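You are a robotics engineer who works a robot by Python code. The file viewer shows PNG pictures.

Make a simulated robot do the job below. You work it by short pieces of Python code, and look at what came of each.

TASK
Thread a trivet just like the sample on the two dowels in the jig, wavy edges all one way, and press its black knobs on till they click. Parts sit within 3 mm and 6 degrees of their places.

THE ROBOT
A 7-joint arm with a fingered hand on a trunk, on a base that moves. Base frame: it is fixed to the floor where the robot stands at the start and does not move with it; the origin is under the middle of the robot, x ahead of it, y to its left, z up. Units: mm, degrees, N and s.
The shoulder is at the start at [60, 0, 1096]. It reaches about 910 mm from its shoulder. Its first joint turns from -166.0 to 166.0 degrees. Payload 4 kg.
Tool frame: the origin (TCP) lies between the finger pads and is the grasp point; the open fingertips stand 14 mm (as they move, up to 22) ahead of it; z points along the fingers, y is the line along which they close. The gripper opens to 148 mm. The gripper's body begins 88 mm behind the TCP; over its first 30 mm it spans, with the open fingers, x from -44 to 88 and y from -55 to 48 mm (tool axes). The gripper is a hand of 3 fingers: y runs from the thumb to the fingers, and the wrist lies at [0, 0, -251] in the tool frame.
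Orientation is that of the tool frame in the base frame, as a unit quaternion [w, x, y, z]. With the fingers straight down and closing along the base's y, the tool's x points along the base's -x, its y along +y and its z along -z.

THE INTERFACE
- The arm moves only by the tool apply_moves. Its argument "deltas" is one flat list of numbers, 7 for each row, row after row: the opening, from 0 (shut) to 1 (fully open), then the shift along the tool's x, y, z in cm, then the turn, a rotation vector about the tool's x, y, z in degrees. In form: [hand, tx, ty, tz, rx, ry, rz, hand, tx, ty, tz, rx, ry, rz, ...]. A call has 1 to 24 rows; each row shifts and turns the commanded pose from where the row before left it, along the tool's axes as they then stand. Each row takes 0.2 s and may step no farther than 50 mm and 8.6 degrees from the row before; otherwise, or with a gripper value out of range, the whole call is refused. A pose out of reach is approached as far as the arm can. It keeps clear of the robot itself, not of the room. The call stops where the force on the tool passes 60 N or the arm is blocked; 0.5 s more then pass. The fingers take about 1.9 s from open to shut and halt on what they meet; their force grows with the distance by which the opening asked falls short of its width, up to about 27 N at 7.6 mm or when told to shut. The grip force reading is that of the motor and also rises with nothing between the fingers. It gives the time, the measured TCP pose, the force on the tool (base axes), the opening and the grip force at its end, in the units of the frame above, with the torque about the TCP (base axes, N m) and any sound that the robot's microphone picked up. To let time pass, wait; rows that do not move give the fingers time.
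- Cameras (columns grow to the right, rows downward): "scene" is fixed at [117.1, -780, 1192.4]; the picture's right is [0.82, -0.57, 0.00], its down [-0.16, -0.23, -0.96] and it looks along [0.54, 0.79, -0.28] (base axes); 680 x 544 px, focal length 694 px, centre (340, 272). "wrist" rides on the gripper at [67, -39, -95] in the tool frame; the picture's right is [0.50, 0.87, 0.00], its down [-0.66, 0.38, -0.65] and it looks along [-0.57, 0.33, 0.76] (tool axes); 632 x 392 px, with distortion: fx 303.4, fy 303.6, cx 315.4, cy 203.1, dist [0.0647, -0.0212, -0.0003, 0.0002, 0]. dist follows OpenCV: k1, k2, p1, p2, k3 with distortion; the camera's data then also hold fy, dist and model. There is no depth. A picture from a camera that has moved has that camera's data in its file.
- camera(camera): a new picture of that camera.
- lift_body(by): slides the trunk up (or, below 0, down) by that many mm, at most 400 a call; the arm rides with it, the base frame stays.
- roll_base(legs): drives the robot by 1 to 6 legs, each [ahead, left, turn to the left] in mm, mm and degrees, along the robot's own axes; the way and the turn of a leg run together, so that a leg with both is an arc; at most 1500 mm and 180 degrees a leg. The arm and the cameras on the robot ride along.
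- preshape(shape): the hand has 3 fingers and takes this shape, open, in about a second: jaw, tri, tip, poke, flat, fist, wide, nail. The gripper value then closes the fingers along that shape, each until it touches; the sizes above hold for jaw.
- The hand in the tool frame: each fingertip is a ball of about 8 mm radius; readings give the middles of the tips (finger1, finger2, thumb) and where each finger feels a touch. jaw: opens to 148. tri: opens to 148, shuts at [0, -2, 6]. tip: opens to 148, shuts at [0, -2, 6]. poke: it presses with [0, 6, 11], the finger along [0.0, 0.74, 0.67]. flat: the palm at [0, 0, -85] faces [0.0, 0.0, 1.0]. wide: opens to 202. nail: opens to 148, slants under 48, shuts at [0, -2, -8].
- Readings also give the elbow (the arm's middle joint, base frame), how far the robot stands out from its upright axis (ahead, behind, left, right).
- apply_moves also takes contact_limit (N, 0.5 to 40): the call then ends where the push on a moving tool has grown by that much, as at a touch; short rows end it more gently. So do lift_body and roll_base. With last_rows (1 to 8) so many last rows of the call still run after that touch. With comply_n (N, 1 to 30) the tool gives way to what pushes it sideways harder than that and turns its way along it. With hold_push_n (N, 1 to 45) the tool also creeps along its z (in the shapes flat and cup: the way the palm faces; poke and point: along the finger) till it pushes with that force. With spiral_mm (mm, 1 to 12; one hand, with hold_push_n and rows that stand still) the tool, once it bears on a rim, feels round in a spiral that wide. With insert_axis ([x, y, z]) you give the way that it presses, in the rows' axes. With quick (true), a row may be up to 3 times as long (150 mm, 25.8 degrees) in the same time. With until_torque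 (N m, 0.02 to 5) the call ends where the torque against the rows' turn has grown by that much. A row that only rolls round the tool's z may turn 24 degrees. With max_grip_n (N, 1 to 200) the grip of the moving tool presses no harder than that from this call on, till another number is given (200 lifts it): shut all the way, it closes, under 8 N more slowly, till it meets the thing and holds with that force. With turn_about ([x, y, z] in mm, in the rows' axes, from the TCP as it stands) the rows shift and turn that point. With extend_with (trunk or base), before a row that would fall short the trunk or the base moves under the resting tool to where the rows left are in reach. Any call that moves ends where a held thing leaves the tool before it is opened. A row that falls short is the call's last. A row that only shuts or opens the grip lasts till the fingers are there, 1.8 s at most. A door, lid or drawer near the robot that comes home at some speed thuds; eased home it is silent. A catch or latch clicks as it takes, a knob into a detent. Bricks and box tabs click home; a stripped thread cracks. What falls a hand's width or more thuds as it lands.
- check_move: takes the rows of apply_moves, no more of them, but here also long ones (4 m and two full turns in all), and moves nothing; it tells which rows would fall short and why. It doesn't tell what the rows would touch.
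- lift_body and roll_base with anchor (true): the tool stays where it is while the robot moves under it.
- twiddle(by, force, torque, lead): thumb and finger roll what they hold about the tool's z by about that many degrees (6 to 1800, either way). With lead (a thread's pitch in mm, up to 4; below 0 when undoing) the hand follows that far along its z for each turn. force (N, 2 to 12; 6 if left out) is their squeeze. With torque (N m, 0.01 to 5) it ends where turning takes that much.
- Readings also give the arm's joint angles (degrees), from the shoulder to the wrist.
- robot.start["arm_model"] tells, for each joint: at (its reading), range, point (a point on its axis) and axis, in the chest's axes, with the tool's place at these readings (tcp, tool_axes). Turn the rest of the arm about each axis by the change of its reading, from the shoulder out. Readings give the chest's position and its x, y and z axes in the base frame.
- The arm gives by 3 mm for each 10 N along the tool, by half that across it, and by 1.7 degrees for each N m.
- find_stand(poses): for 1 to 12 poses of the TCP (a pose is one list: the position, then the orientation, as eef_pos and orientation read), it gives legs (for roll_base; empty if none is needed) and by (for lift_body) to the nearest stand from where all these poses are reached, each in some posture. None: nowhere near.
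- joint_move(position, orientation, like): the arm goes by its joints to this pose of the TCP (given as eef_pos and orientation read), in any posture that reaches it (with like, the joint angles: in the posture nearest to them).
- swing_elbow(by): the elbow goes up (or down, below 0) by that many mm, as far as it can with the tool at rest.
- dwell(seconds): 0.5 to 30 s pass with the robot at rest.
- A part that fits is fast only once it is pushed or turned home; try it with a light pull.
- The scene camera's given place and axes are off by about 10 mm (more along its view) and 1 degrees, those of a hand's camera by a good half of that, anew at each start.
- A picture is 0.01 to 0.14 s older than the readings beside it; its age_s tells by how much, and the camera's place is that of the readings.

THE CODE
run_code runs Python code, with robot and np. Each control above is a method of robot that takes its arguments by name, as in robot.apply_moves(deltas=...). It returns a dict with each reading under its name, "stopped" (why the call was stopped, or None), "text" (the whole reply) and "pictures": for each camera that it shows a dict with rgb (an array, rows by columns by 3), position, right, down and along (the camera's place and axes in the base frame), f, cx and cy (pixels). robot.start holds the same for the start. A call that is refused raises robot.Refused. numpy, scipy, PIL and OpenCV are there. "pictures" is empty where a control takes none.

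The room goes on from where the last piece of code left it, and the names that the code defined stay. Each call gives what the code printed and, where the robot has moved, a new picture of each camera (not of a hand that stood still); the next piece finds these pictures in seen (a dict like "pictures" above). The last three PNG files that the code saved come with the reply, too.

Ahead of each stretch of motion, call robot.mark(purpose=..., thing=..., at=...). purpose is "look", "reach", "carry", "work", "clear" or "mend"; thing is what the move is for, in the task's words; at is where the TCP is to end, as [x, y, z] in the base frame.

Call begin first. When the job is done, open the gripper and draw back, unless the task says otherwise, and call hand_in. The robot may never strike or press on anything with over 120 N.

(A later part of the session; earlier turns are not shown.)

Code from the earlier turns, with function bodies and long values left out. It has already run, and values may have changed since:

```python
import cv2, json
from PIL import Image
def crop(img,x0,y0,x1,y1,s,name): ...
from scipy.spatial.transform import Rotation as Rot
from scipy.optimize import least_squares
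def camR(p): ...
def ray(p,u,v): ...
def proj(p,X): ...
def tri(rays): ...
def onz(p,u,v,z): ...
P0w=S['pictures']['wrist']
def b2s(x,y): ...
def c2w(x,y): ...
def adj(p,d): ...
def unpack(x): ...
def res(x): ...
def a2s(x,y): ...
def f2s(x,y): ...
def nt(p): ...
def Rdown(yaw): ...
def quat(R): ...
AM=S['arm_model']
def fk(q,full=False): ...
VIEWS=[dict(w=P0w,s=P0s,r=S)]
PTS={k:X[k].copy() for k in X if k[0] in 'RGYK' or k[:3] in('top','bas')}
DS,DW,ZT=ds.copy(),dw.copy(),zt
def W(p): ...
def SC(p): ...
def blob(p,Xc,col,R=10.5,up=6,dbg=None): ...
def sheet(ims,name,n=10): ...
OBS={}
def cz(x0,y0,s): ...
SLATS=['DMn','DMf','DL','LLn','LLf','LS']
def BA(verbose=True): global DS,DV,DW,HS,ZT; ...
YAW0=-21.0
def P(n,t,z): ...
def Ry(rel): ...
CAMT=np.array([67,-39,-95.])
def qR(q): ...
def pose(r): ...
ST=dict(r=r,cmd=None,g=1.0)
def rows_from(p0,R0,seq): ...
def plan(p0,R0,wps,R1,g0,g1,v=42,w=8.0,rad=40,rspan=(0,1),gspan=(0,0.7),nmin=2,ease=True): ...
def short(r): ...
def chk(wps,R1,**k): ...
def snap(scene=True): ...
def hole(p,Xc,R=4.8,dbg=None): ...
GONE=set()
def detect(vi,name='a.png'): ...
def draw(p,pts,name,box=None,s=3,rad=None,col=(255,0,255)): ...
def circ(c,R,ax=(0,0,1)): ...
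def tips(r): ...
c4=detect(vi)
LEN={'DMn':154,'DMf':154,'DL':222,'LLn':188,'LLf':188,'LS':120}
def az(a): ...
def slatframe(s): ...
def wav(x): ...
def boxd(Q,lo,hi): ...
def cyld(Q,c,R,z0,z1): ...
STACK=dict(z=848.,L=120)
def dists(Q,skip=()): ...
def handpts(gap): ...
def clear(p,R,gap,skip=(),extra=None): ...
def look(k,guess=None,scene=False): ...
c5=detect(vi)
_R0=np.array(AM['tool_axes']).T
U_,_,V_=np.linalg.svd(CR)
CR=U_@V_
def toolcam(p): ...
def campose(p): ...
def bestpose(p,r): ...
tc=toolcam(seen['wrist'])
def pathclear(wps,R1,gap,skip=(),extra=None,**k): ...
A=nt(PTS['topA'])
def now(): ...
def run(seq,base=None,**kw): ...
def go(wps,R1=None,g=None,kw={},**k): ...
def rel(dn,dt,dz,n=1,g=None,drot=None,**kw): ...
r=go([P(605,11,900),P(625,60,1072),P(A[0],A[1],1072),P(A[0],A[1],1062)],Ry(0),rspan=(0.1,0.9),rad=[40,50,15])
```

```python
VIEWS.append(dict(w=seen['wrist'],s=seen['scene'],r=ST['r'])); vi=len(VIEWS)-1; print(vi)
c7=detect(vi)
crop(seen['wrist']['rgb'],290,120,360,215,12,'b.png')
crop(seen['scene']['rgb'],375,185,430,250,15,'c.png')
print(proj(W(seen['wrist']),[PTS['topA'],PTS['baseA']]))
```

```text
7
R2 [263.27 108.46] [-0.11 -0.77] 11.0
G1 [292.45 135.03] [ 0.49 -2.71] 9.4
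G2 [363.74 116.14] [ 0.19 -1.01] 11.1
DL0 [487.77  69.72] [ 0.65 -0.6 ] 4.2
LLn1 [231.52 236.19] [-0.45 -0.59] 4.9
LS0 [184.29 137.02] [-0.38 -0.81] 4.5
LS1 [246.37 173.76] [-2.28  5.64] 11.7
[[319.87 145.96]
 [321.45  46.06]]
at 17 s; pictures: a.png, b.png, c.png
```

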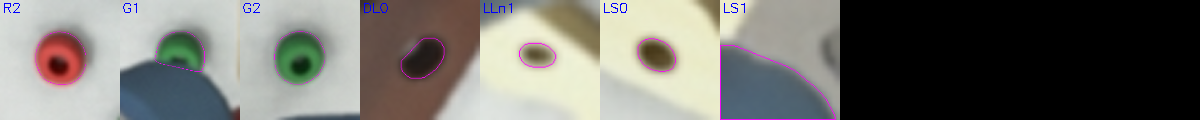

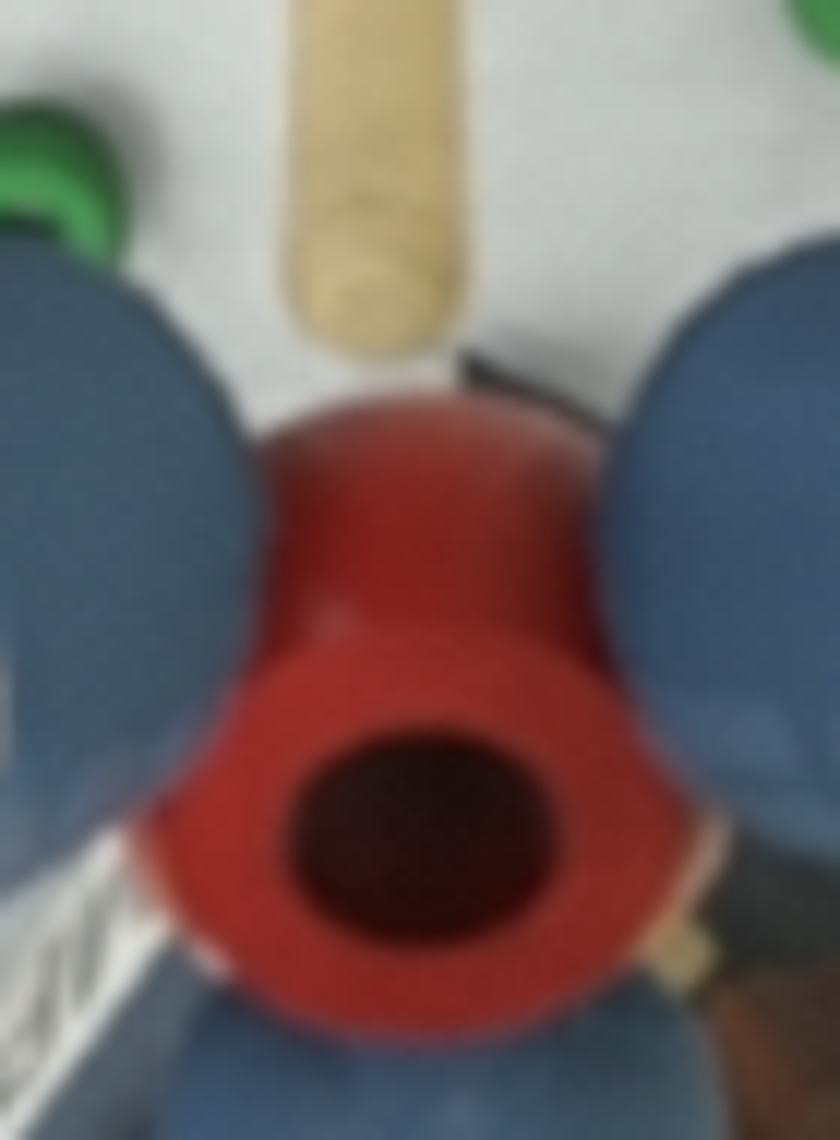

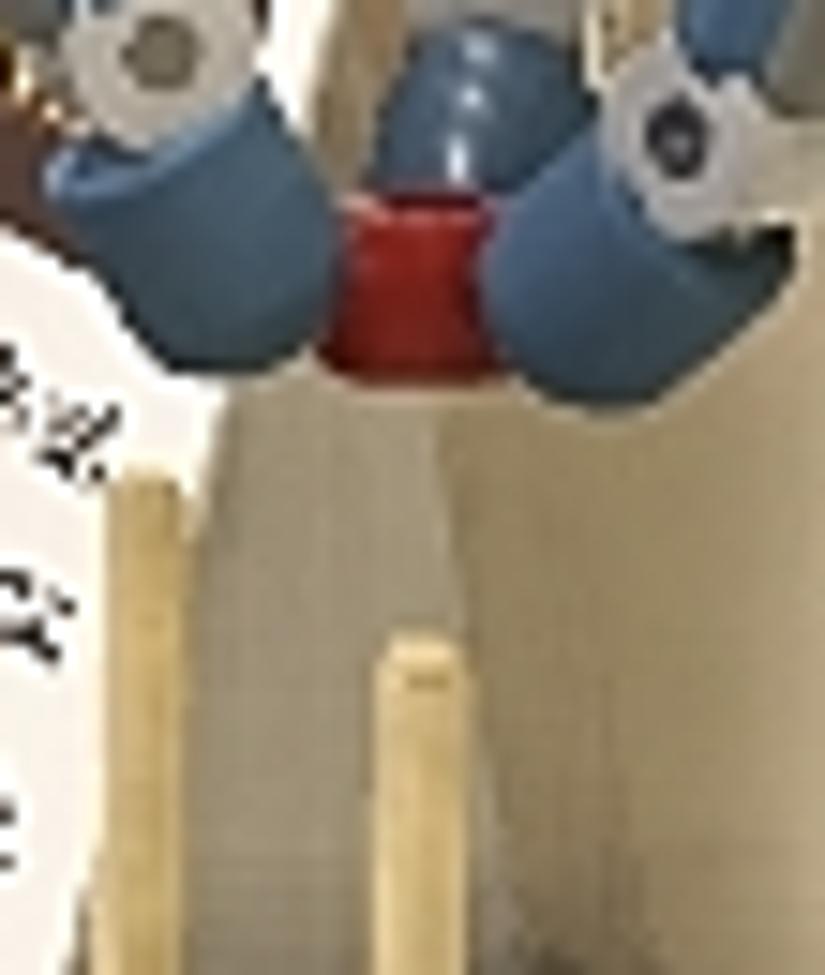

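```python
import inspect
B7=cz(290,120,12)
for k in ['R2','G2','LLn1','LS0']: OBS[(7,'w',k)]=(c7[k],0.35)
OBS[(7,'w','DL0')]=(c7['DL0']+[-0.3,-0.3],0.5); OBS[(7,'w','topA')]=(B7(376,303),0.4)
for k in ['G1','LLn0','LLn1','LS0']: OBS[(4,'w',k)]=(c4[k],0.35)
OBS[(5,'w','G1')]=(c5['G1'],0.4)
OBS[(0,'s','topB')]=(cz(375,185,15)(145,476),0.5)
def BA(verbose=()):
    global DS,DW,ZT,HS,DV
    ks=sorted({k[2] for k in OBS}); wv=sorted({k[0] for k in OBS if k[1]=='w'})
    grp={}
    for (vi,cam,k),(uv,sg) in OBS.items(): grp.setdefault((vi,cam),[]).append((ks.index(k),uv,sg))
    grp={g:(np.array([a[0] for a in l]),np.array([a[1] for a in l]),np.array([a[2] for a in l])) for g,l in grp.items()}
    n0=14+6*len(wv); gz=np.array([0,0,1.])@CR
    def rs(x,det=False):
        ds,dw,zt,hs=x[:6],x[6:12],x[12],x[13]; dv=x[14:n0].reshape(-1,6); Xs=x[n0:].reshape(-1,3); D=dict(zip(ks,Xs))
        r=[ds[:2]/8,ds[2:3]/15,ds[3:]/0.8,dw[:3]/4,dw[3:]/0.5,[(hs-14)/0.3],[(zt-821.)/0.5],(dv/np.array([.5,.5,.5,.11,.11,.11])).ravel()]; out={}
        for (vi,cam),(ix,uv,sg) in grp.items():
            p=adj(VIEWS[vi][cam],ds if cam=='s' else dw+dv[wv.index(vi)])
            e=proj(p,Xs[ix])-uv; en=(e/sg[:,None]); nn=np.linalg.norm(en,axis=1,keepdims=True); r.append((en/np.sqrt(np.sqrt(1+(nn/2)**2))).ravel())
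            if det: out.update({(vi,cam,ks[i]):ee for i,ee in zip(ix,e)})
        for k in ks:
            if k[0] in 'RGY': r.append([(D[k][2]-zt-7)/0.15])
            elif k[0]=='K': r.append([(D[k][2]-zt-8)/1.])
            elif k[:-1] in SLATS:
                r.append([(D[k][2]-zt-hs)/0.2])
                if k[-1]=='0' and k[:-1]+'1' in D: r.append([(np.linalg.norm(D[k]-D[k[:-1]+'1'])-80)/0.3])
        for s in 'AB': r.append((D['top'+s]-D['base'+s])[:2]/1.5)
        r.append([(D['topA'][2]-D['topB'][2])/0.2,(D['baseA'][2]-D['baseB'][2])/0.2,(np.linalg.norm(D['baseA']-D['baseB'])-80)/0.3])
        return out if det else np.concatenate(r)
    x0=np.r_[DS,DW,ZT,14,np.concatenate([DV.get(v,np.zeros(6)) for v in wv]),np.concatenate([PTS[k] for k in ks])]
    so=least_squares(rs,x0,method='lm'); x=so.x; DS,DW,ZT,HS=x[:6].copy(),x[6:12].copy(),x[12],x[13]; DV=dict(zip(wv,x[14:n0].reshape(-1,6)))
    sd=np.sqrt(np.diag(np.linalg.inv(so.jac.T@so.jac)))
    for k,v in zip(ks,x[n0:].reshape(-1,3)): PTS[k]=v.copy()
    print('cost',round(so.cost,1),'n',len(OBS),'DS',DS,'DW',DW,'+-',sd[6:12],'ZT',round(ZT,2),round(sd[12],2),'HS',round(HS,2))
    for i,k in enumerate(ks):
        if k in verbose: print(k,nt(PTS[k]),sd[n0+3*i:n0+3*i+3])
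    print('big',{k:v for k,v in rs(x,True).items() if np.linalg.norm(v)>2.5*OBS[k][1]})
BA(('topA','topB','baseA','baseB','R2'))
print(DV)
tc=toolcam(seen['wrist']); p7=adj(seen['wrist'],DW+DV[7])
zt_=float(((PTS['topA']-p7['position'])@camR(p7)@camR(tc).T+tc['position'])[2]); print('dowel tool z',zt_)
print('dowel in tool',onz(tc,*B7(376,303),zt_),'bead hole',onz(tc,*B7(423,838),836.2-ZT-14))
```

```text
cost 21.3 n 107 DS [-4.36 -4.3  -4.73  1.01  0.15  0.07] DW [-2.67  1.27  3.06 -0.14 -0.51 -0.22] +- [0.75 0.6  0.76 0.08 0.14 0.15] ZT 821.01 0.5 HS 13.96
R2 [642.68  41.29 828.05] [0.59 0.57 0.51]
baseA [662.66 132.94 847.6 ] [1.11 0.9  1.01]
baseB [661.86 212.9  847.6 ] [1.27 0.99 1.01]
topA [ 662.29  132.94 1023.37] [0.73 0.69 0.68]
topB [ 661.28  212.22 1023.31] [1.26 1.13 0.7 ]
big {}
{0: array([-0.23,  0.14, -0.27, -0.08, -0.07,  0.  ]), 1: array([0.32, 0.08, 0.1 , 0.01, 0.05, 0.07]), 2: array([-0.05, -0.14, -0.11,  0.03, -0.02, -0.05]), 3: array([ 0.02,  0.02,  0.08,  0.05,  0.01, -0.01]), 4: array([ 0.09, -0.71,  0.16,  0.1 ,  0.01, -0.02]), 5: array([-0.06,  0.45, -0.05, -0.07, -0.01,  0.02]), 7: array([-0.13,  0.19,  0.14, -0.05,  0.01, -0.02])}
dowel tool z 37.021715082815376
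dowel in tool [-1.73 -0.97 37.02] bead hole [-0.41 -0.11  1.19]
at 17 s; pictures: none, as the robot has not moved
```

```python
def trows(rows,**kw):
    d=[]
    for row in rows: d+=[ST['g'],row[0]/10,row[1]/10,row[2]/10]+[float(a) for a in (list(row[3:]) or [0,0,0])]
    r=robot.apply_moves(deltas=[float(a) for a in d],**kw); ST['r']=r; short(r); return r
r=trows([(-1.3,-0.86,10),(0,0,12),(0,0,12)],contact_limit=3)
print(nt(now()[0]))
```

```text
t=18.3 ntz=[ 662.2   131.79 1025.9 ] rot(n,t,z)=[-0.16 -0.03  0.22] F=[-0.43  0.26 -0.2 ] gap=15.8 gf=11.5 stop=None
    fingertips: [[11.9, 6.6, 6.0], [-13.2, 6.8, 5.0], [0.4, -16.2, 6.8]]
    touch: [[7.7, 4.4, 5.6], [-8.9, 3.7, 5.5], [-0.7, -10.8, 4.7]]
    joint angles: [-4.8, 11.4, -19.5, 111.5, 4.2, 57.8, -17.5]
    joints allow a turn about the tool's z of: [240.0, -160.0]
[ 663.04  132.36 1025.92]
at 18 s; pictures: scene, wrist
```

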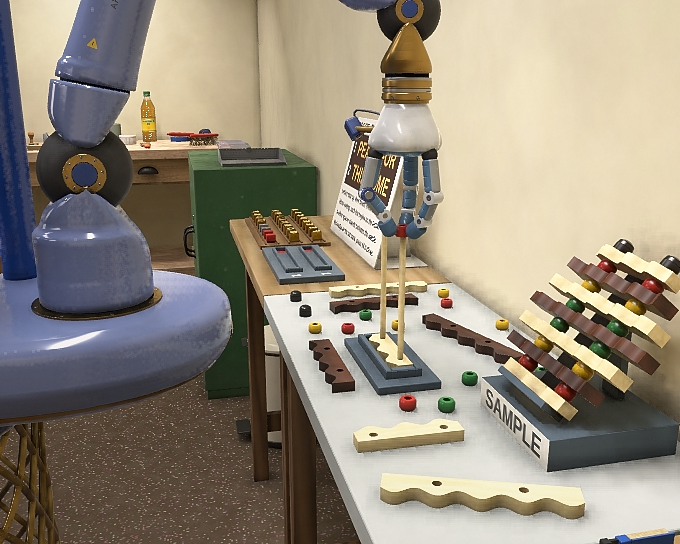

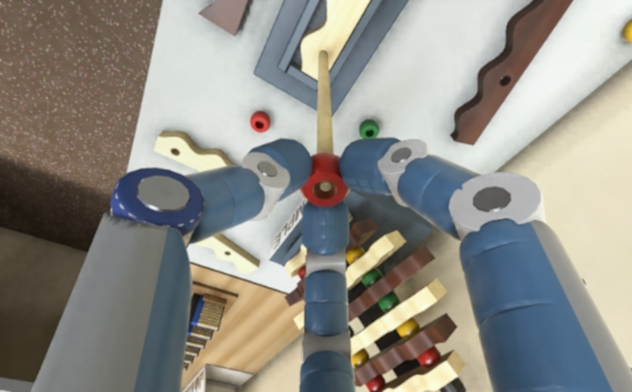

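```python
r=rel(0,0,-76,5)
if abs(r['force'][2])<3:
    robot.mark(purpose="clear",thing="red bead",at=r['eef_pos'])
    ST['g']=32/148; r=trows([(0,0,0)])
```

```text
t=19.6 ntz=[661.35 131.77 950.5 ] rot(n,t,z)=[-0.19  0.13  0.22] F=[-0.34 -0.78  0.1 ] gap=16.3 gf=12.1 stop=None
    fingertips: [[11.9, 6.6, 6.0], [-13.2, 6.8, 5.0], [0.4, -16.2, 6.8]]
    touch: [[7.6, 2.8, 5.3], [-9.2, 3.2, 4.6], [-0.7, -10.4, 4.9]]
    joint angles: [-3.2, 18.6, -18.0, 117.4, 7.7, 45.1, -20.4]
    joints allow a turn about the tool's z of: [240.0, -210.0]
    miss [-1.7  -0.59  0.58] rows 5
t=20.9 ntz=[661.22 131.82 950.8 ] rot(n,t,z)=[-0.16 -0.03  0.22] F=[ 0.09  0.04 -0.1 ] gap=31.0 gf=0.0 stop=None
    mean force: [-0.2, 0.05, 0.2]
    fingertips: [[21.1, 12.4, 6.5], [-21.5, 11.4, 5.8], [-0.3, -24.7, 5.9]]
    joint angles: [-3.2, 18.6, -18.0, 117.4, 7.7, 45.1, -20.4]
    joints allow a turn about the tool's z of: [240.0, -210.0]
at 21 s; pictures: scene, wrist
```

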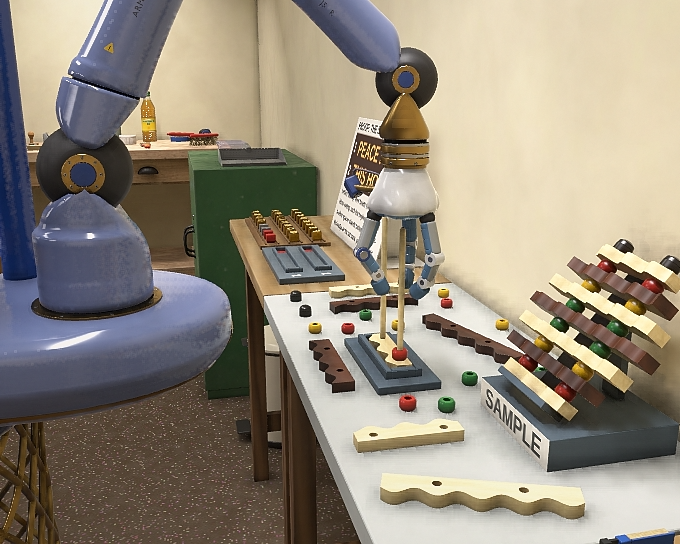

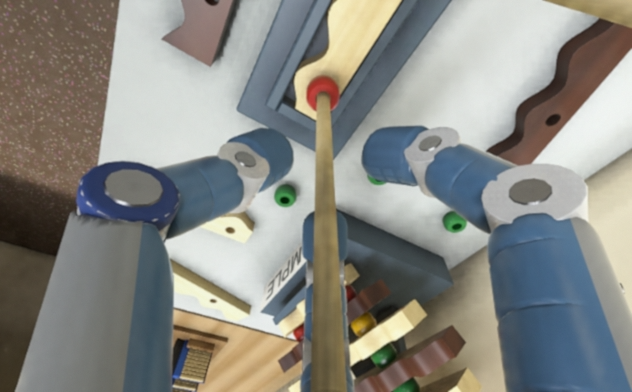

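```python
VIEWS.append(dict(w=seen['wrist'],s=seen['scene'],r=ST['r']))
def approach(k,yaw,via,tilt=None,name=None,**kw):
    b=nt(PTS[k]); R=Ry(yaw); robot.mark(purpose="reach",thing=name or k,at=[float(a) for a in P(b[0],b[1],ZT+15)])
    wps=via+[P(b[0],b[1],ZT+75),P(b[0],b[1],ZT+34)]
    r=go(wps,R,g=31,**kw); x=look(k); return x
cur=nt(now()[0]); b=nt(PTS['R2'])
via=[P(cur[0],cur[1],1062),P(b[0]-5,b[1]-5,1062)]
pathclear(via+[P(b[0],b[1],ZT+75),P(b[0],b[1],ZT+15)],Ry(-3),31,skip=('R2',),rad=25)
x=approach('R2',-3,via,name='second red bead',rad=25)
```

```text
clearance [(9.2, 'jig', [643.0, 41.0, 836.0]), (9.8, 'dowelA', [661.0, 132.0, 963.0]), (12.5, 'G1', [643.0, 41.0, 848.0])]
t=23.7 ntz=[645.12  39.21 855.1 ] rot(n,t,z)=[ 0.22  0.13 -2.92] F=[ 0.57 -0.63  0.3 ] gap=31.7 gf=0.0 stop=None
    fingertips: [[21.1, 12.4, 6.5], [-21.1, 12.0, 5.5], [-0.3, -24.7, 5.9]]
    joint angles: [10.2, 33.1, -19.2, 116.8, 19.3, 33.2, -40.6]
    joints allow a turn about the tool's z of: [250.0, -200.0]
    miss [ 2.44 -2.08  0.09] rows 12
  seen R2 [643.45  41.23 828.05] shift [ 0.77 -0.06] size 10.6
at 24 s; pictures: scene, wrist
```

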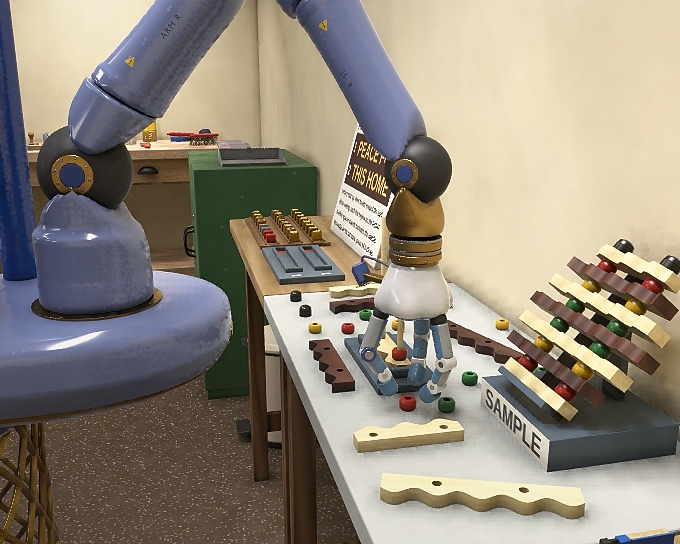

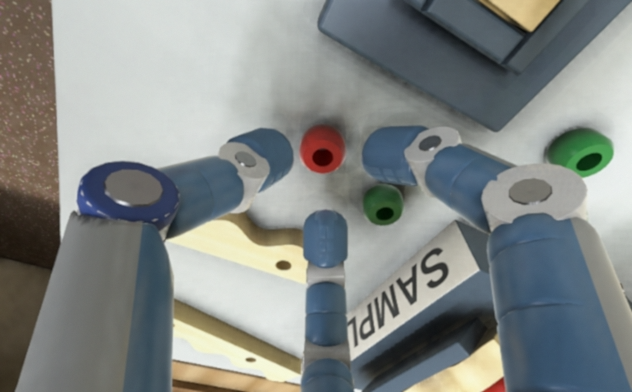

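```python
from scipy.ndimage import map_coordinates, gaussian_filter
def edgefit(p,mk,rng=3.0,step=0.25,basis=(np.array([1,0,0.]),np.array([0,1,0.]))):
    # mk(offset)->(pixels, normals); best offset by colour step across the outline
    img=gaussian_filter(p['rgb'].astype(np.float32),(0.5,0.5,0)); L=np.log(img+12)
    def sc_(o):
        uv,nr=mk(o[0]*basis[0]+o[1]*basis[1]); a=uv+nr*0.9;b=uv-nr*0.9
        d=np.stack([map_coordinates(L[...,c],[a[:,1],a[:,0]],order=1)-map_coordinates(L[...,c],[b[:,1],b[:,0]],order=1) for c in range(3)],1)
        m=d.mean(1,keepdims=True); return np.sqrt(np.sqrt((m[:,0]**2)+4*((d-m)**2).sum(1))).mean()
    g=np.arange(-rng,rng+1e-6,0.5); best=max(((sc_((a,b)),a,b) for a in g for b in g))
    g=np.arange(-0.5,0.51,0.1); best=max(((sc_((best[1]+a,best[2]+b)),best[1]+a,best[2]+b) for a in g for b in g))
    return best[1]*basis[0]+best[2]*basis[1],best[0]
def tipoutline(p,top,up,Ls=14):
    pts=np.vstack([circ(top,2.4,up),circ(top-up*1.0,3.3,up),circ(top-up*2.5,3.9,up),circ(top-up*40,3.9,up)])
    uv=proj(p,pts); h=cv2.convexHull(uv.astype(np.float32))[:,0,:].astype(float); h=np.vstack([h,h[:1]])
    s=np.r_[0,np.cumsum(np.linalg.norm(np.diff(h,axis=0),axis=1))]; ss=np.arange(0,s[-1],0.6); q=np.c_[np.interp(ss,s,h[:,0]),np.interp(ss,s,h[:,1])]
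    tg=np.roll(q,-1,0)-np.roll(q,1,0); nr=np.c_[tg[:,1],-tg[:,0]]; nr/=np.linalg.norm(nr,axis=1,keepdims=True)
    c0,c1=proj(p,[top,top-up*Ls]); keep=((q-c1)@(c0-c1))>0
    return q[keep],nr[keep]
def fittip(tc,top,up,rng=3.0):
    q,nr=tipoutline(tc,top,up); c0=proj(tc,top)[0]
    o,s=edgefit(tc,lambda o:(q+proj(tc,top+o)[0]-c0,nr),rng); return top+o,s
def fithole(tc,c,R=4.5,rng=3.0,ax=(0,0,1),sel=None):
    q=proj(tc,circ(c,R,ax))[:-1]; tg=np.roll(q,-1,0)-np.roll(q,1,0); nr=np.c_[tg[:,1],-tg[:,0]]; nr/=np.linalg.norm(nr,axis=1,keepdims=True); c0=proj(tc,c)[0]
    o,s=edgefit(tc,lambda o:(q+proj(tc,c+o)[0]-c0,nr),rng); return c+o,s
def show(tc,pix,name,box,s):
    x0,y0,x1,y1=box; im=cv2.resize(np.ascontiguousarray(tc['rgb'][y0:y1,x0:x1]),None,fx=s,fy=s,interpolation=cv2.INTER_CUBIC)
    for q in pix:
        for u in ((q-[x0,y0]+.5)*s-.5)[::2]: cv2.circle(im,(int(round(u[0])),int(round(u[1]))),1,(255,0,255),-1)
    Image.fromarray(im).save(name)
HELD=dict(z=1.2)
def align(d,pic=None,name='a.png'):
    if pic is None: p,R=now(); pic=ST['pic']
    else: p,R=campose(pic)
    tc=toolcam(pic); top=R.T@(PTS['top'+d]-p); up=R.T@np.array([0,0,1.])
    f,s=fittip(tc,top,up); h,s2=fithole(tc,HELD.get('c',np.array([0,0,HELD['z']])),ax=up)
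    print('  dowel by pose',top,'by picture',f,round(s,2),'| hole',h,round(s2,2),'| dowel ntz',nt(p+R@f))
    show(tc,[tipoutline(tc,f,up)[0],proj(tc,circ(h,4.5,up))],name,(285,115,365,215),7)
    # shift (base axes) that puts the hole on the dowel's axis
    dv=R@(f-h); print('  correction n,t',nt(dv)); return nt(dv)
align('A',VIEWS[7]['w'],'b.png')
def grab(k,x,zg=15.2,f=12):
    p,R=now(); d=nt(x-p); r=rel(d[0],d[1],ZT+zg-p[2],2,contact_limit=4)
    if r['stopped']: return False
    r=robot.apply_moves(deltas=[0,0,0,0,0,0,0],max_grip_n=f); ST['r']=r; ST['g']=0; short(r)
    p,R=now(); HELD.clear(); HELD['z']=(p[2]+r['eef_pos'][2])/2-ZT-14; GONE.add(k); print('  top of it at tool z',round(HELD['z'],2))
    return 12<r['finger_gap']<21
def carry(d,via,name,R=None,**kw):
    a=nt(PTS['top'+d]); robot.mark(purpose="carry",thing=name,at=[float(v) for v in P(a[0],a[1],950)])
    wps=via+[P(a[0],a[1],1074),P(a[0],a[1],1061.5)]; R=Ry(0) if R is None else R
    kw.setdefault('rad',[45]*len(via)+[15]); kw.setdefault('rspan',(0.15,0.9))
    pathclear(wps,R,16,**kw); go(wps,R,**kw); return align(d)
if grab('R2',x):
    cur=nt(now()[0]); c=carry('B',[P(cur[0],cur[1],1074)],'red bead onto the far dowel')
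```

```text
dowel by pose [-2.13 -0.92 36.93] by picture [-1.63 -1.12 36.93] 0.55 | hole [-0.6 -0.   1.2] 0.74 | dowel ntz [ 662.08  133.44 1023.36]
  correction n,t [ -1.21  -1.21 -35.72]
t=24.8 ntz=[642.62  41.98 838.5 ] rot(n,t,z)=[ 0.25 -0.03 -2.92] F=[-0.52 -0.85 -0.2 ] gap=31.7 gf=0.0 stop=None
    fingertips: [[21.1, 12.4, 6.5], [-21.1, 12.0, 5.5], [-0.3, -24.7, 5.9]]
    joint angles: [11.1, 35.0, -17.7, 117.8, 20.5, 30.3, -41.5]
    joints allow a turn about the tool's z of: [250.0, -200.0]
    miss [-0.84  0.75  2.29] rows 2
t=26.2 ntz=[642.58  42.07 838.4 ] rot(n,t,z)=[ 0.25 -0.03 -2.92] F=[ 0.06  0.13 -0.5 ] gap=15.5 gf=12.3 stop=None
    mean force: [-0.03, 0.11, 0.18]
    fingertips: [[11.9, 6.8, 5.3], [-14.1, 7.7, 5.3], [-0.1, -14.3, 5.0]]
    touch: [[6.2, 5.1, 5.4], [-9.4, 5.0, 5.8], [-0.5, -8.9, 5.2]]
    joint angles: [11.1, 35.1, -17.7, 117.8, 20.5, 30.2, -41.5]
    joints allow a turn about the tool's z of: [250.0, -200.0]
  top of it at tool z 2.62
  clearance [(16.3, 'G1', [643.0, 42.0, 850.0]), (25.9, 'dowelB', [661.0, 212.0, 1062.0]), (34.7, 'dowelA', [642.0, 43.0, 978.0])]
t=29.1 ntz=[ 660.23  211.4  1061.5 ] rot(n,t,z)=[-0.1   0.06 -0.1 ] F=[ 0.19  0.07 -0.2 ] gap=15.4 gf=12.4 stop=None
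    fingertips: [[12.4, 7.0, 5.6], [-14.5, 6.8, 6.5], [-0.3, -14.1, 5.0]]
    touch: [[7.1, 5.8, 5.9], [-10.1, 4.8, 6.0], [-2.2, -8.7, 5.4]]
    joint angles: [-12.5, 7.1, -14.6, 110.2, 2.0, 63.1, -3.5]
    joints allow a turn about the tool's z of: [180.0, -170.0]
    miss [-1.05 -0.82  0.  ] rows 12
  dowel by pose [-0.01  1.3  35.48] by picture [ 1.39  1.1  35.48] 0.54 | hole [-2.2   1.6   2.62] 0.73 | dowel ntz [ 661.07  213.62 1023.32]
  correction n,t [ -0.65   3.57 -32.85]
at 29 s; pictures: scene, wrist, b.png, a.png
```

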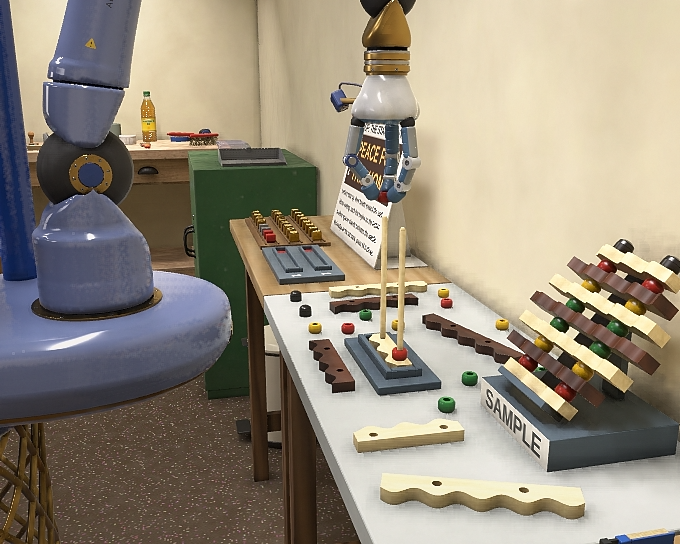

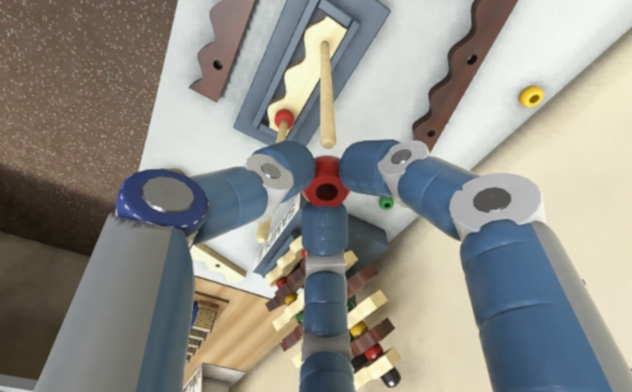

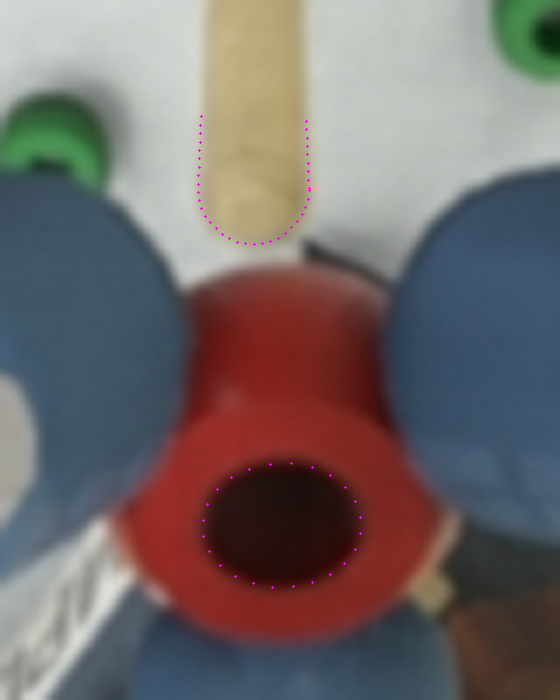

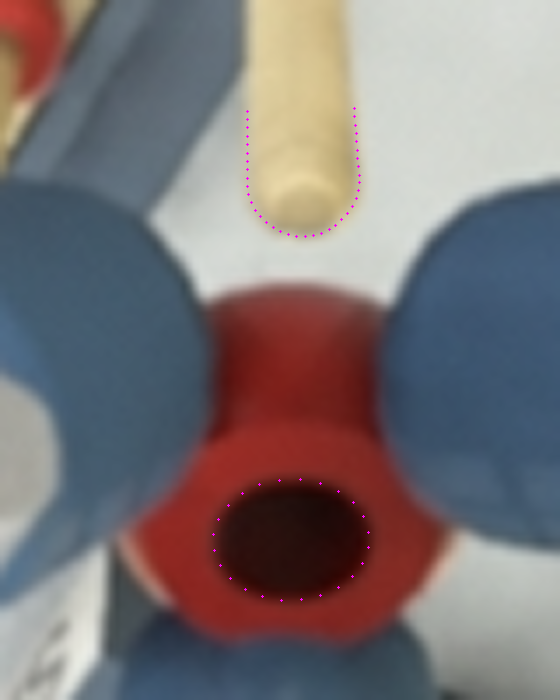

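```python
VIEWS.append(dict(w=seen['wrist'],s=seen['scene'],r=ST['r'])); vi=len(VIEWS)-1; print(vi)
c9=detect(vi,'c.png')
def fuse(pic):
    a,Ra=campose(pic); b,Rb=pose(ST['r']); b=b+Rb@np.array([0,0,0.7])
    return 0.55*a+0.45*b,Rot.from_matrix([Ra,Rb]).mean().as_matrix()
def now():
    p=robot.camera(camera='wrist')['pictures']['wrist']; ST['pic']=p; return fuse(p)
def thread(c,name,zend=948.5,open_=31):
    p,R=now(); dz=1023.3+4-p[2]
    seq=[(p+P(c[0],c[1],dz*0.3),R,0),(p+P(c[0],c[1],dz*0.65),R,0),(p+P(c[0],c[1],dz),R,0)]
    r=run(seq,(p,R),contact_limit=3)
    if r['stopped'] or abs(r['force'][2])>2.5: return False
    p,R=now(); r=rel(0,0,zend-p[2],5 if p[2]-zend>55 else 4 if p[2]-zend>30 else 3)
    if r['stopped'] or r['force'][2]>4: return False
    robot.mark(purpose="clear",thing=name,at=r['eef_pos'])
    ST['g']=open_/148; trows([(0,0,0)]); return True
print(thread((-0.3,2.9),'red bead'))
```

```text
9
Y4 [530.44  95.84] [-2.02 -0.73] 12.7
G4 [385.62 201.94] [-0.73 -0.82] 9.7
DMn0 [217.08  64.8 ] [-0.44 -0.63] 4.3
DL0 [430.63 133.23] [-0.68 -0.8 ] 4.4
DL1 [471.78  59.54] [-0.75 -0.33] 4.2
LLn1 [217.29 265.29] [-0.35 -0.93] 5.1
LLf0 [326.42 191.68] [-2.27 11.11] 7.5
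t=30.8 ntz=[ 659.93  213.76 1028.7 ] rot(n,t,z)=[ 0.06  0.1  -0.1 ] F=[-0.32 -0.02 -0.5 ] gap=15.4 gf=12.1 stop=None
    fingertips: [[12.4, 7.0, 5.6], [-15.1, 7.8, 6.2], [-0.3, -14.1, 5.0]]
    touch: [[7.4, 6.2, 5.6], [-8.9, 4.6, 5.4], [-2.0, -9.4, 5.0]]
    joint angles: [-12.3, 9.2, -14.3, 113.6, 2.8, 57.6, -3.9]
    joints allow a turn about the tool's z of: [180.0, -170.0]
    miss [ 0.08 -1.    1.4 ] rows 3
t=32.1 ntz=[659.26 213.27 950.2 ] rot(n,t,z)=[-0.03  0.16 -0.1 ] F=[-0.26 -0.97 -0.2 ] gap=15.4 gf=12.2 stop=None
    fingertips: [[12.4, 7.0, 5.6], [-15.1, 7.8, 6.2], [-0.3, -14.1, 5.0]]
    touch: [[7.0, 6.1, 6.5], [-9.1, 4.8, 5.5], [-0.8, -8.9, 5.2]]
    joint angles: [-10.9, 16.8, -13.2, 119.8, 5.5, 44.2, -6.3]
    joints allow a turn about the tool's z of: [230.0, -230.0]
    miss [-0.5  -0.43  1.7 ] rows 5
t=33.4 ntz=[659.26 213.27 950.6 ] rot(n,t,z)=[ 0.06  0.1  -0.1 ] F=[-0.74  0.24 -0.5 ] gap=32.0 gf=0.0 stop=None
    mean force: [0.1, 0.3, -0.3]
    fingertips: [[20.2, 11.2, 4.9], [-19.8, 12.3, 5.8], [-0.8, -22.7, 4.6]]
    joint angles: [-10.9, 16.7, -13.3, 119.8, 5.5, 44.2, -6.3]
    joints allow a turn about the tool's z of: [230.0, -230.0]
True
at 33 s; pictures: scene, wrist, c.png
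```

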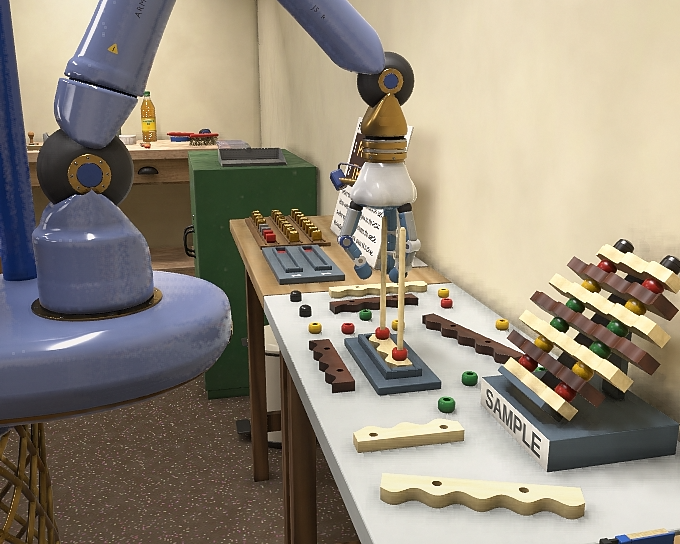

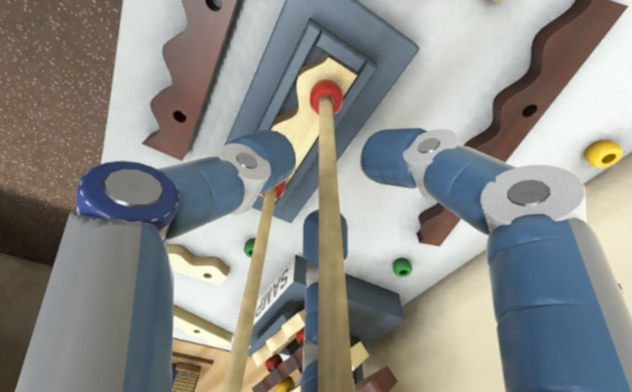

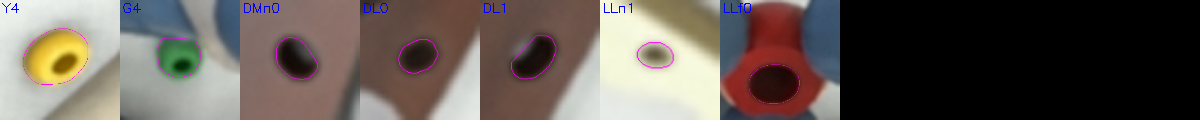

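```python
B9=cz(285,115,7)
OBS[(9,'w','topB')]=(B9(306,200),0.4)
for k in ['DL0','LLn1','Y4']: OBS[(9,'w',k)]=(c9[k],0.4)
OBS[(9,'w','DMn0')]=(c9['DMn0']+[0.3,-0.3],0.5);OBS[(9,'w','DL1')]=(c9['DL1']+[-0.3,-0.3],0.5)
BA(('topA','topB','baseA','baseB','DMn0','DMn1'))
STACK['z']=862
def slatgrasp(s,yoff=4.3):
    c,u,w=slatframe(s); yaw=np.degrees(np.arctan2(-w[1],-w[0])); return c-w*yoff,Rdown(yaw),yaw-YAW0
g_,Rg,yw=slatgrasp('DMn'); g_=nt(g_); print(g_,yw)
cur=nt(now()[0]); wps=[P(cur[0],cur[1],1060),P(g_[0]-4,g_[1],1060),P(g_[0],g_[1],ZT+75),P(g_[0],g_[1],ZT+35)]
pathclear(wps[:-1]+[P(g_[0],g_[1],ZT+15)],Rg,58,skip=('DMn',),rad=25)
robot.mark(purpose="reach",thing="medium dark slat",at=[float(a) for a in P(g_[0],g_[1],ZT+15)])
r=go(wps,Rg,g=58,rad=25,gspan=(0.1,0.7))
```

```text
cost 23.8 n 113 DS [-3.54 -4.1  -4.16  1.02  0.1   0.09] DW [-2.81  1.38  3.05 -0.13 -0.48 -0.25] +- [0.72 0.57 0.74 0.07 0.12 0.14] ZT 821.01 0.5 HS 13.94
DMn0 [582.05 141.03 834.97] [0.71 0.57 0.55]
DMn1 [581.47 220.93 834.93] [0.89 0.63 0.56]
baseA [662.62 133.12 847.37] [1.04 0.81 0.99]
baseB [661.89 213.11 847.37] [1.14 0.89 0.99]
topA [ 662.21  132.85 1023.19] [0.68 0.6  0.66]
topB [ 661.62  213.15 1023.1 ] [0.76 0.72 0.67]
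big {}
[586.06 181.01 834.95] -0.2838575854620551
  clearance [(0.8, 'jig', [586.0, 181.0, 836.0]), (23.2, 'dowelB', [659.0, 213.0, 962.0]), (25.9, 'stack', [586.0, 181.0, 871.0]), (32.7, 'dowelA', [585.0, 181.0, 953.0])]
t=36.1 ntz=[584.87 180.33 856.2 ] rot(n,t,z)=[-0.1   0.06 -0.1 ] F=[ 0.63  0.04 -0.9 ] gap=58.6 gf=0.0 stop=None
    fingertips: [[30.9, 17.1, 5.9], [-31.9, 18.8, 5.7], [-0.6, -37.0, 5.2]]
    joint angles: [-6.0, 22.3, -14.1, 137.4, 14.5, 21.7, -21.2]
    joints allow a turn about the tool's z of: [240.0, -230.0]
    miss [-1.19 -0.68  0.19] rows 11
at 36 s; pictures: scene, wrist
```

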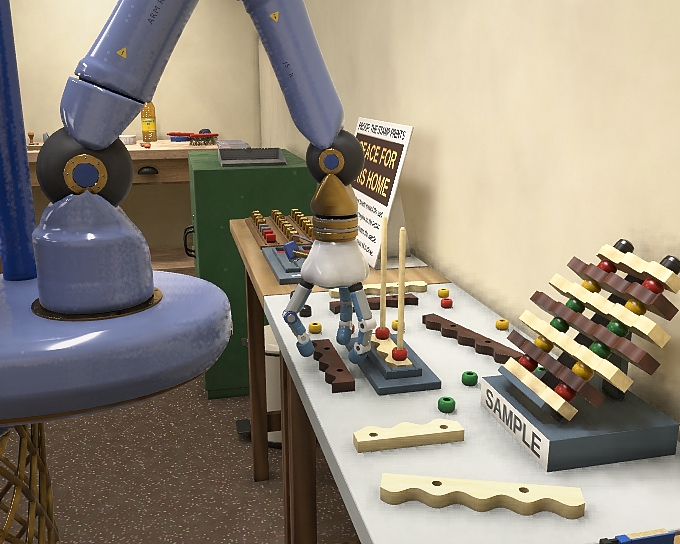

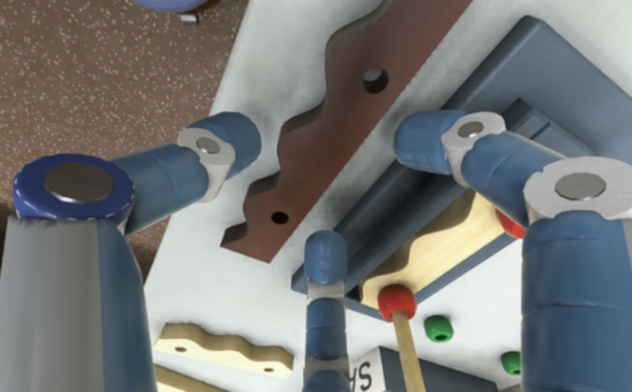

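```python
VIEWS.append(dict(w=seen['wrist'],s=seen['scene'],r=ST['r']))
def slatline(s,c,u,w,z=0):
    xs=np.linspace(-LEN[s]/2,LEN[s]/2,80); up=np.array([0,0,z])
    return np.vstack([c+np.outer(xs,u)+np.outer(wav(xs),w),c+LEN[s]/2*u-11*w,c-LEN[s]/2*u-11*w,c-LEN[s]/2*u+wav(xs[0])*w])+up
def seeslat(s,name='a.png',rng=3.0):
    p,R=now(); tc=toolcam(ST['pic']); up=R.T@np.array([0,0,1.]); H=[]
    for i in '01':
        h,sc_=fithole(tc,R.T@(PTS[s+i]-p),ax=up,rng=rng); H.append(p+R@h); print('  hole',i,nt(H[-1]),'shift',nt(H[-1]-PTS[s+i])[:2],round(sc_,2))
    print('  spacing',round(np.linalg.norm(H[0]-H[1]),2))
    old=PTS[s+'0'],PTS[s+'1']; PTS[s+'0'],PTS[s+'1']=H; c,u,w=slatframe(s); gr=slatgrasp(s); PTS[s+'0'],PTS[s+'1']=old
    tt=lambda Xw:(Xw-p)@R
    draw(tc,[tt(slatline(s,c,u,w))]+[tt(circ(h,4.5)) for h in H],name,(150,0,550,330),3)
    return gr
gr=seeslat('DMn'); print(nt(gr[0]),gr[2])
p,R=now(); pw=W(ST['pic'])
print('jig top edge',[nt(onz(pw,*q,ZT+10))[:2] for q in [(529,15),(291,282)]],'cam pose',nt(campose(ST['pic'])[0]))
crop(seen['wrist']['rgb'],400,0,632,150,5,'b.png')
```

```text
hole 0 [582.07 139.83 834.97] shift [ 0.01 -1.2 ] 0.9
  hole 1 [581.58 219.93 834.93] shift [ 0.11 -1.  ] 0.61
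  spacing 80.1
[586.12 179.91 834.95] -0.3549591560127965
jig top edge [array([612.46, 260.31]), array([615.07,  88.49])] cam pose [584.12 181.35 854.59]
at 36 s; pictures: a.png, b.png
```

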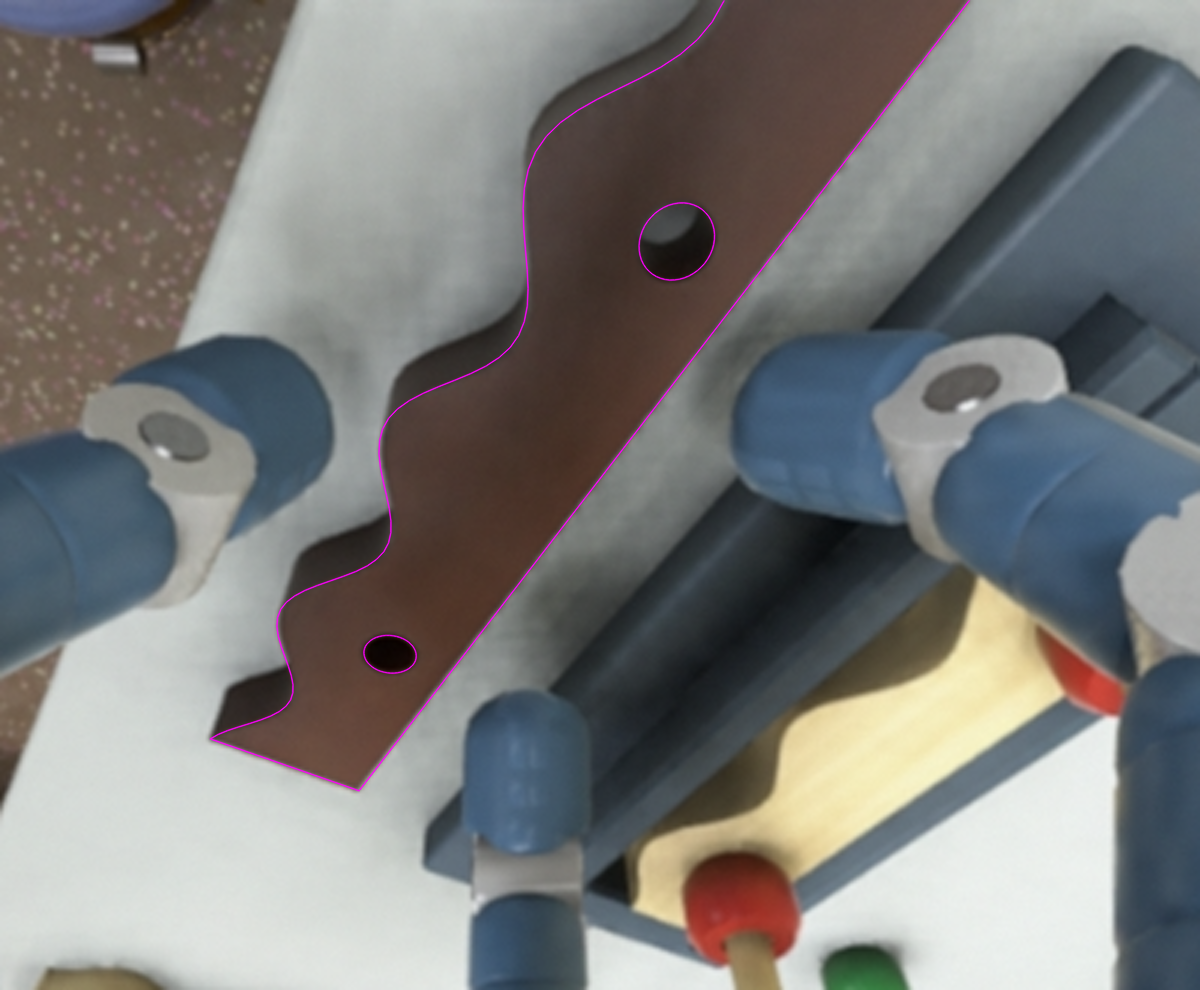

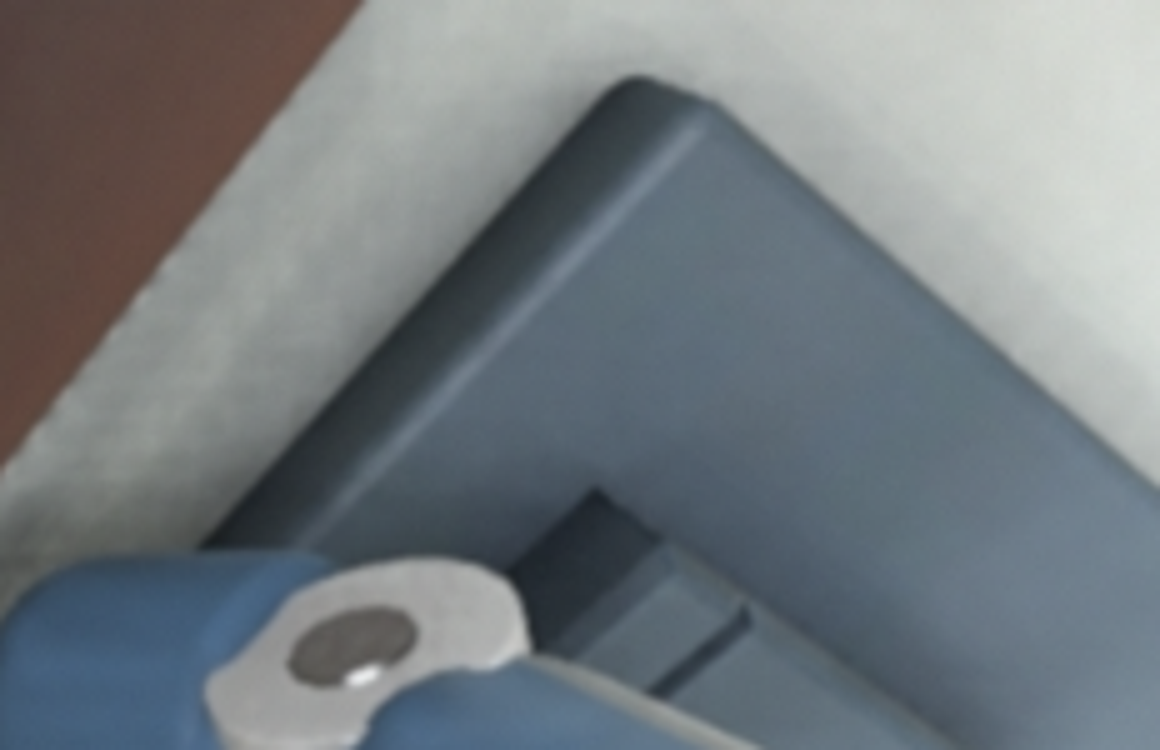

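```python
def grabslat(s,gr,zg=15.0,f=18,dy=0.0):
    p,R=now(); tgt=gr[0]+gr[1][:,1]*dy; tgt[2]=ZT+zg; Rg=gr[1]
    seq=[(np.r_[tgt[:2],p[2]-(p[2]-tgt[2])*0.4],Rg,ST['g']),(tgt,Rg,ST['g'])]
    r=run(seq,(p,R),contact_limit=4)
    if r['stopped']: return False
    r=robot.apply_moves(deltas=[0,0,0,0,0,0,0],max_grip_n=f); ST['r']=r; ST['g']=0; short(r)
    p,R=now(); HELD.clear(); HELD['z']=p[2]-ZT-14; HELD['s']=s; print('  top of it at tool z',round(HELD['z'],2))
    return True
def heldslat(name='a.png',guess=None):
    p,R=now(); tc=toolcam(ST['pic']); H=[]; guess=guess or HELD.get('H') or [np.array([x,-4,HELD['z']]) for x in (-40,40)]
    for g in guess:
        h,sc_=fithole(tc,g,rng=4); H.append(h); print('  hole in tool',h,round(sc_,2))
    print('  spacing',round(np.linalg.norm(H[0]-H[1]),2)); u=(H[1]-H[0])/np.linalg.norm(H[1]-H[0]); w=np.array([u[1],-u[0],0]); c=(H[0]+H[1])/2
    draw(tc,[slatline(HELD['s'],c,u,w),slatline(HELD['s'],c,u,w,14)[:80]]+[circ(h,4.5) for h in H],name,(150,0,550,330),3); HELD['H']=H
    return H
if grabslat('DMn',gr,dy=0.5): H=heldslat()
```

```text
t=37.3 ntz=[587.32 181.2  836.8 ] rot(n,t,z)=[ 0.06  0.1  -0.6 ] F=[-0.24 -0.2   0.1 ] gap=58.6 gf=0.1 stop=None
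    fingertips: [[30.9, 17.1, 5.9], [-31.9, 18.8, 5.7], [-0.6, -37.0, 5.2]]
    joint angles: [-4.0, 25.7, -11.9, 136.9, 16.4, 18.7, -22.5]
    joints allow a turn about the tool's z of: [240.0, -230.0]
    miss [0.7  1.29 0.79] rows 2
t=38.6 ntz=[587.45 181.15 836.9 ] rot(n,t,z)=[ 0.06  0.1  -0.6 ] F=[ 0.17 -0.15  0.  ] gap=39.2 gf=8.7 stop=None
    mean force: [-0.15, 0.06, 0.26]
    fingertips: [[23.9, 13.2, 5.6], [-18.8, 11.9, 7.1], [0.1, -31.6, 6.0]]
    touch: [-, [-19.1, 5.1, 7.0], [0.3, -25.1, 6.7]]
    joint angles: [-4.0, 25.7, -11.9, 136.9, 16.4, 18.6, -22.5]
    joints allow a turn about the tool's z of: [240.0, -230.0]
  top of it at tool z 1.55
  hole in tool [-40.1   -5.6    1.55] 0.91
  hole in tool [39.3  -4.4   1.55] 0.63
  spacing 79.41
at 39 s; pictures: scene, wrist, a.png
```

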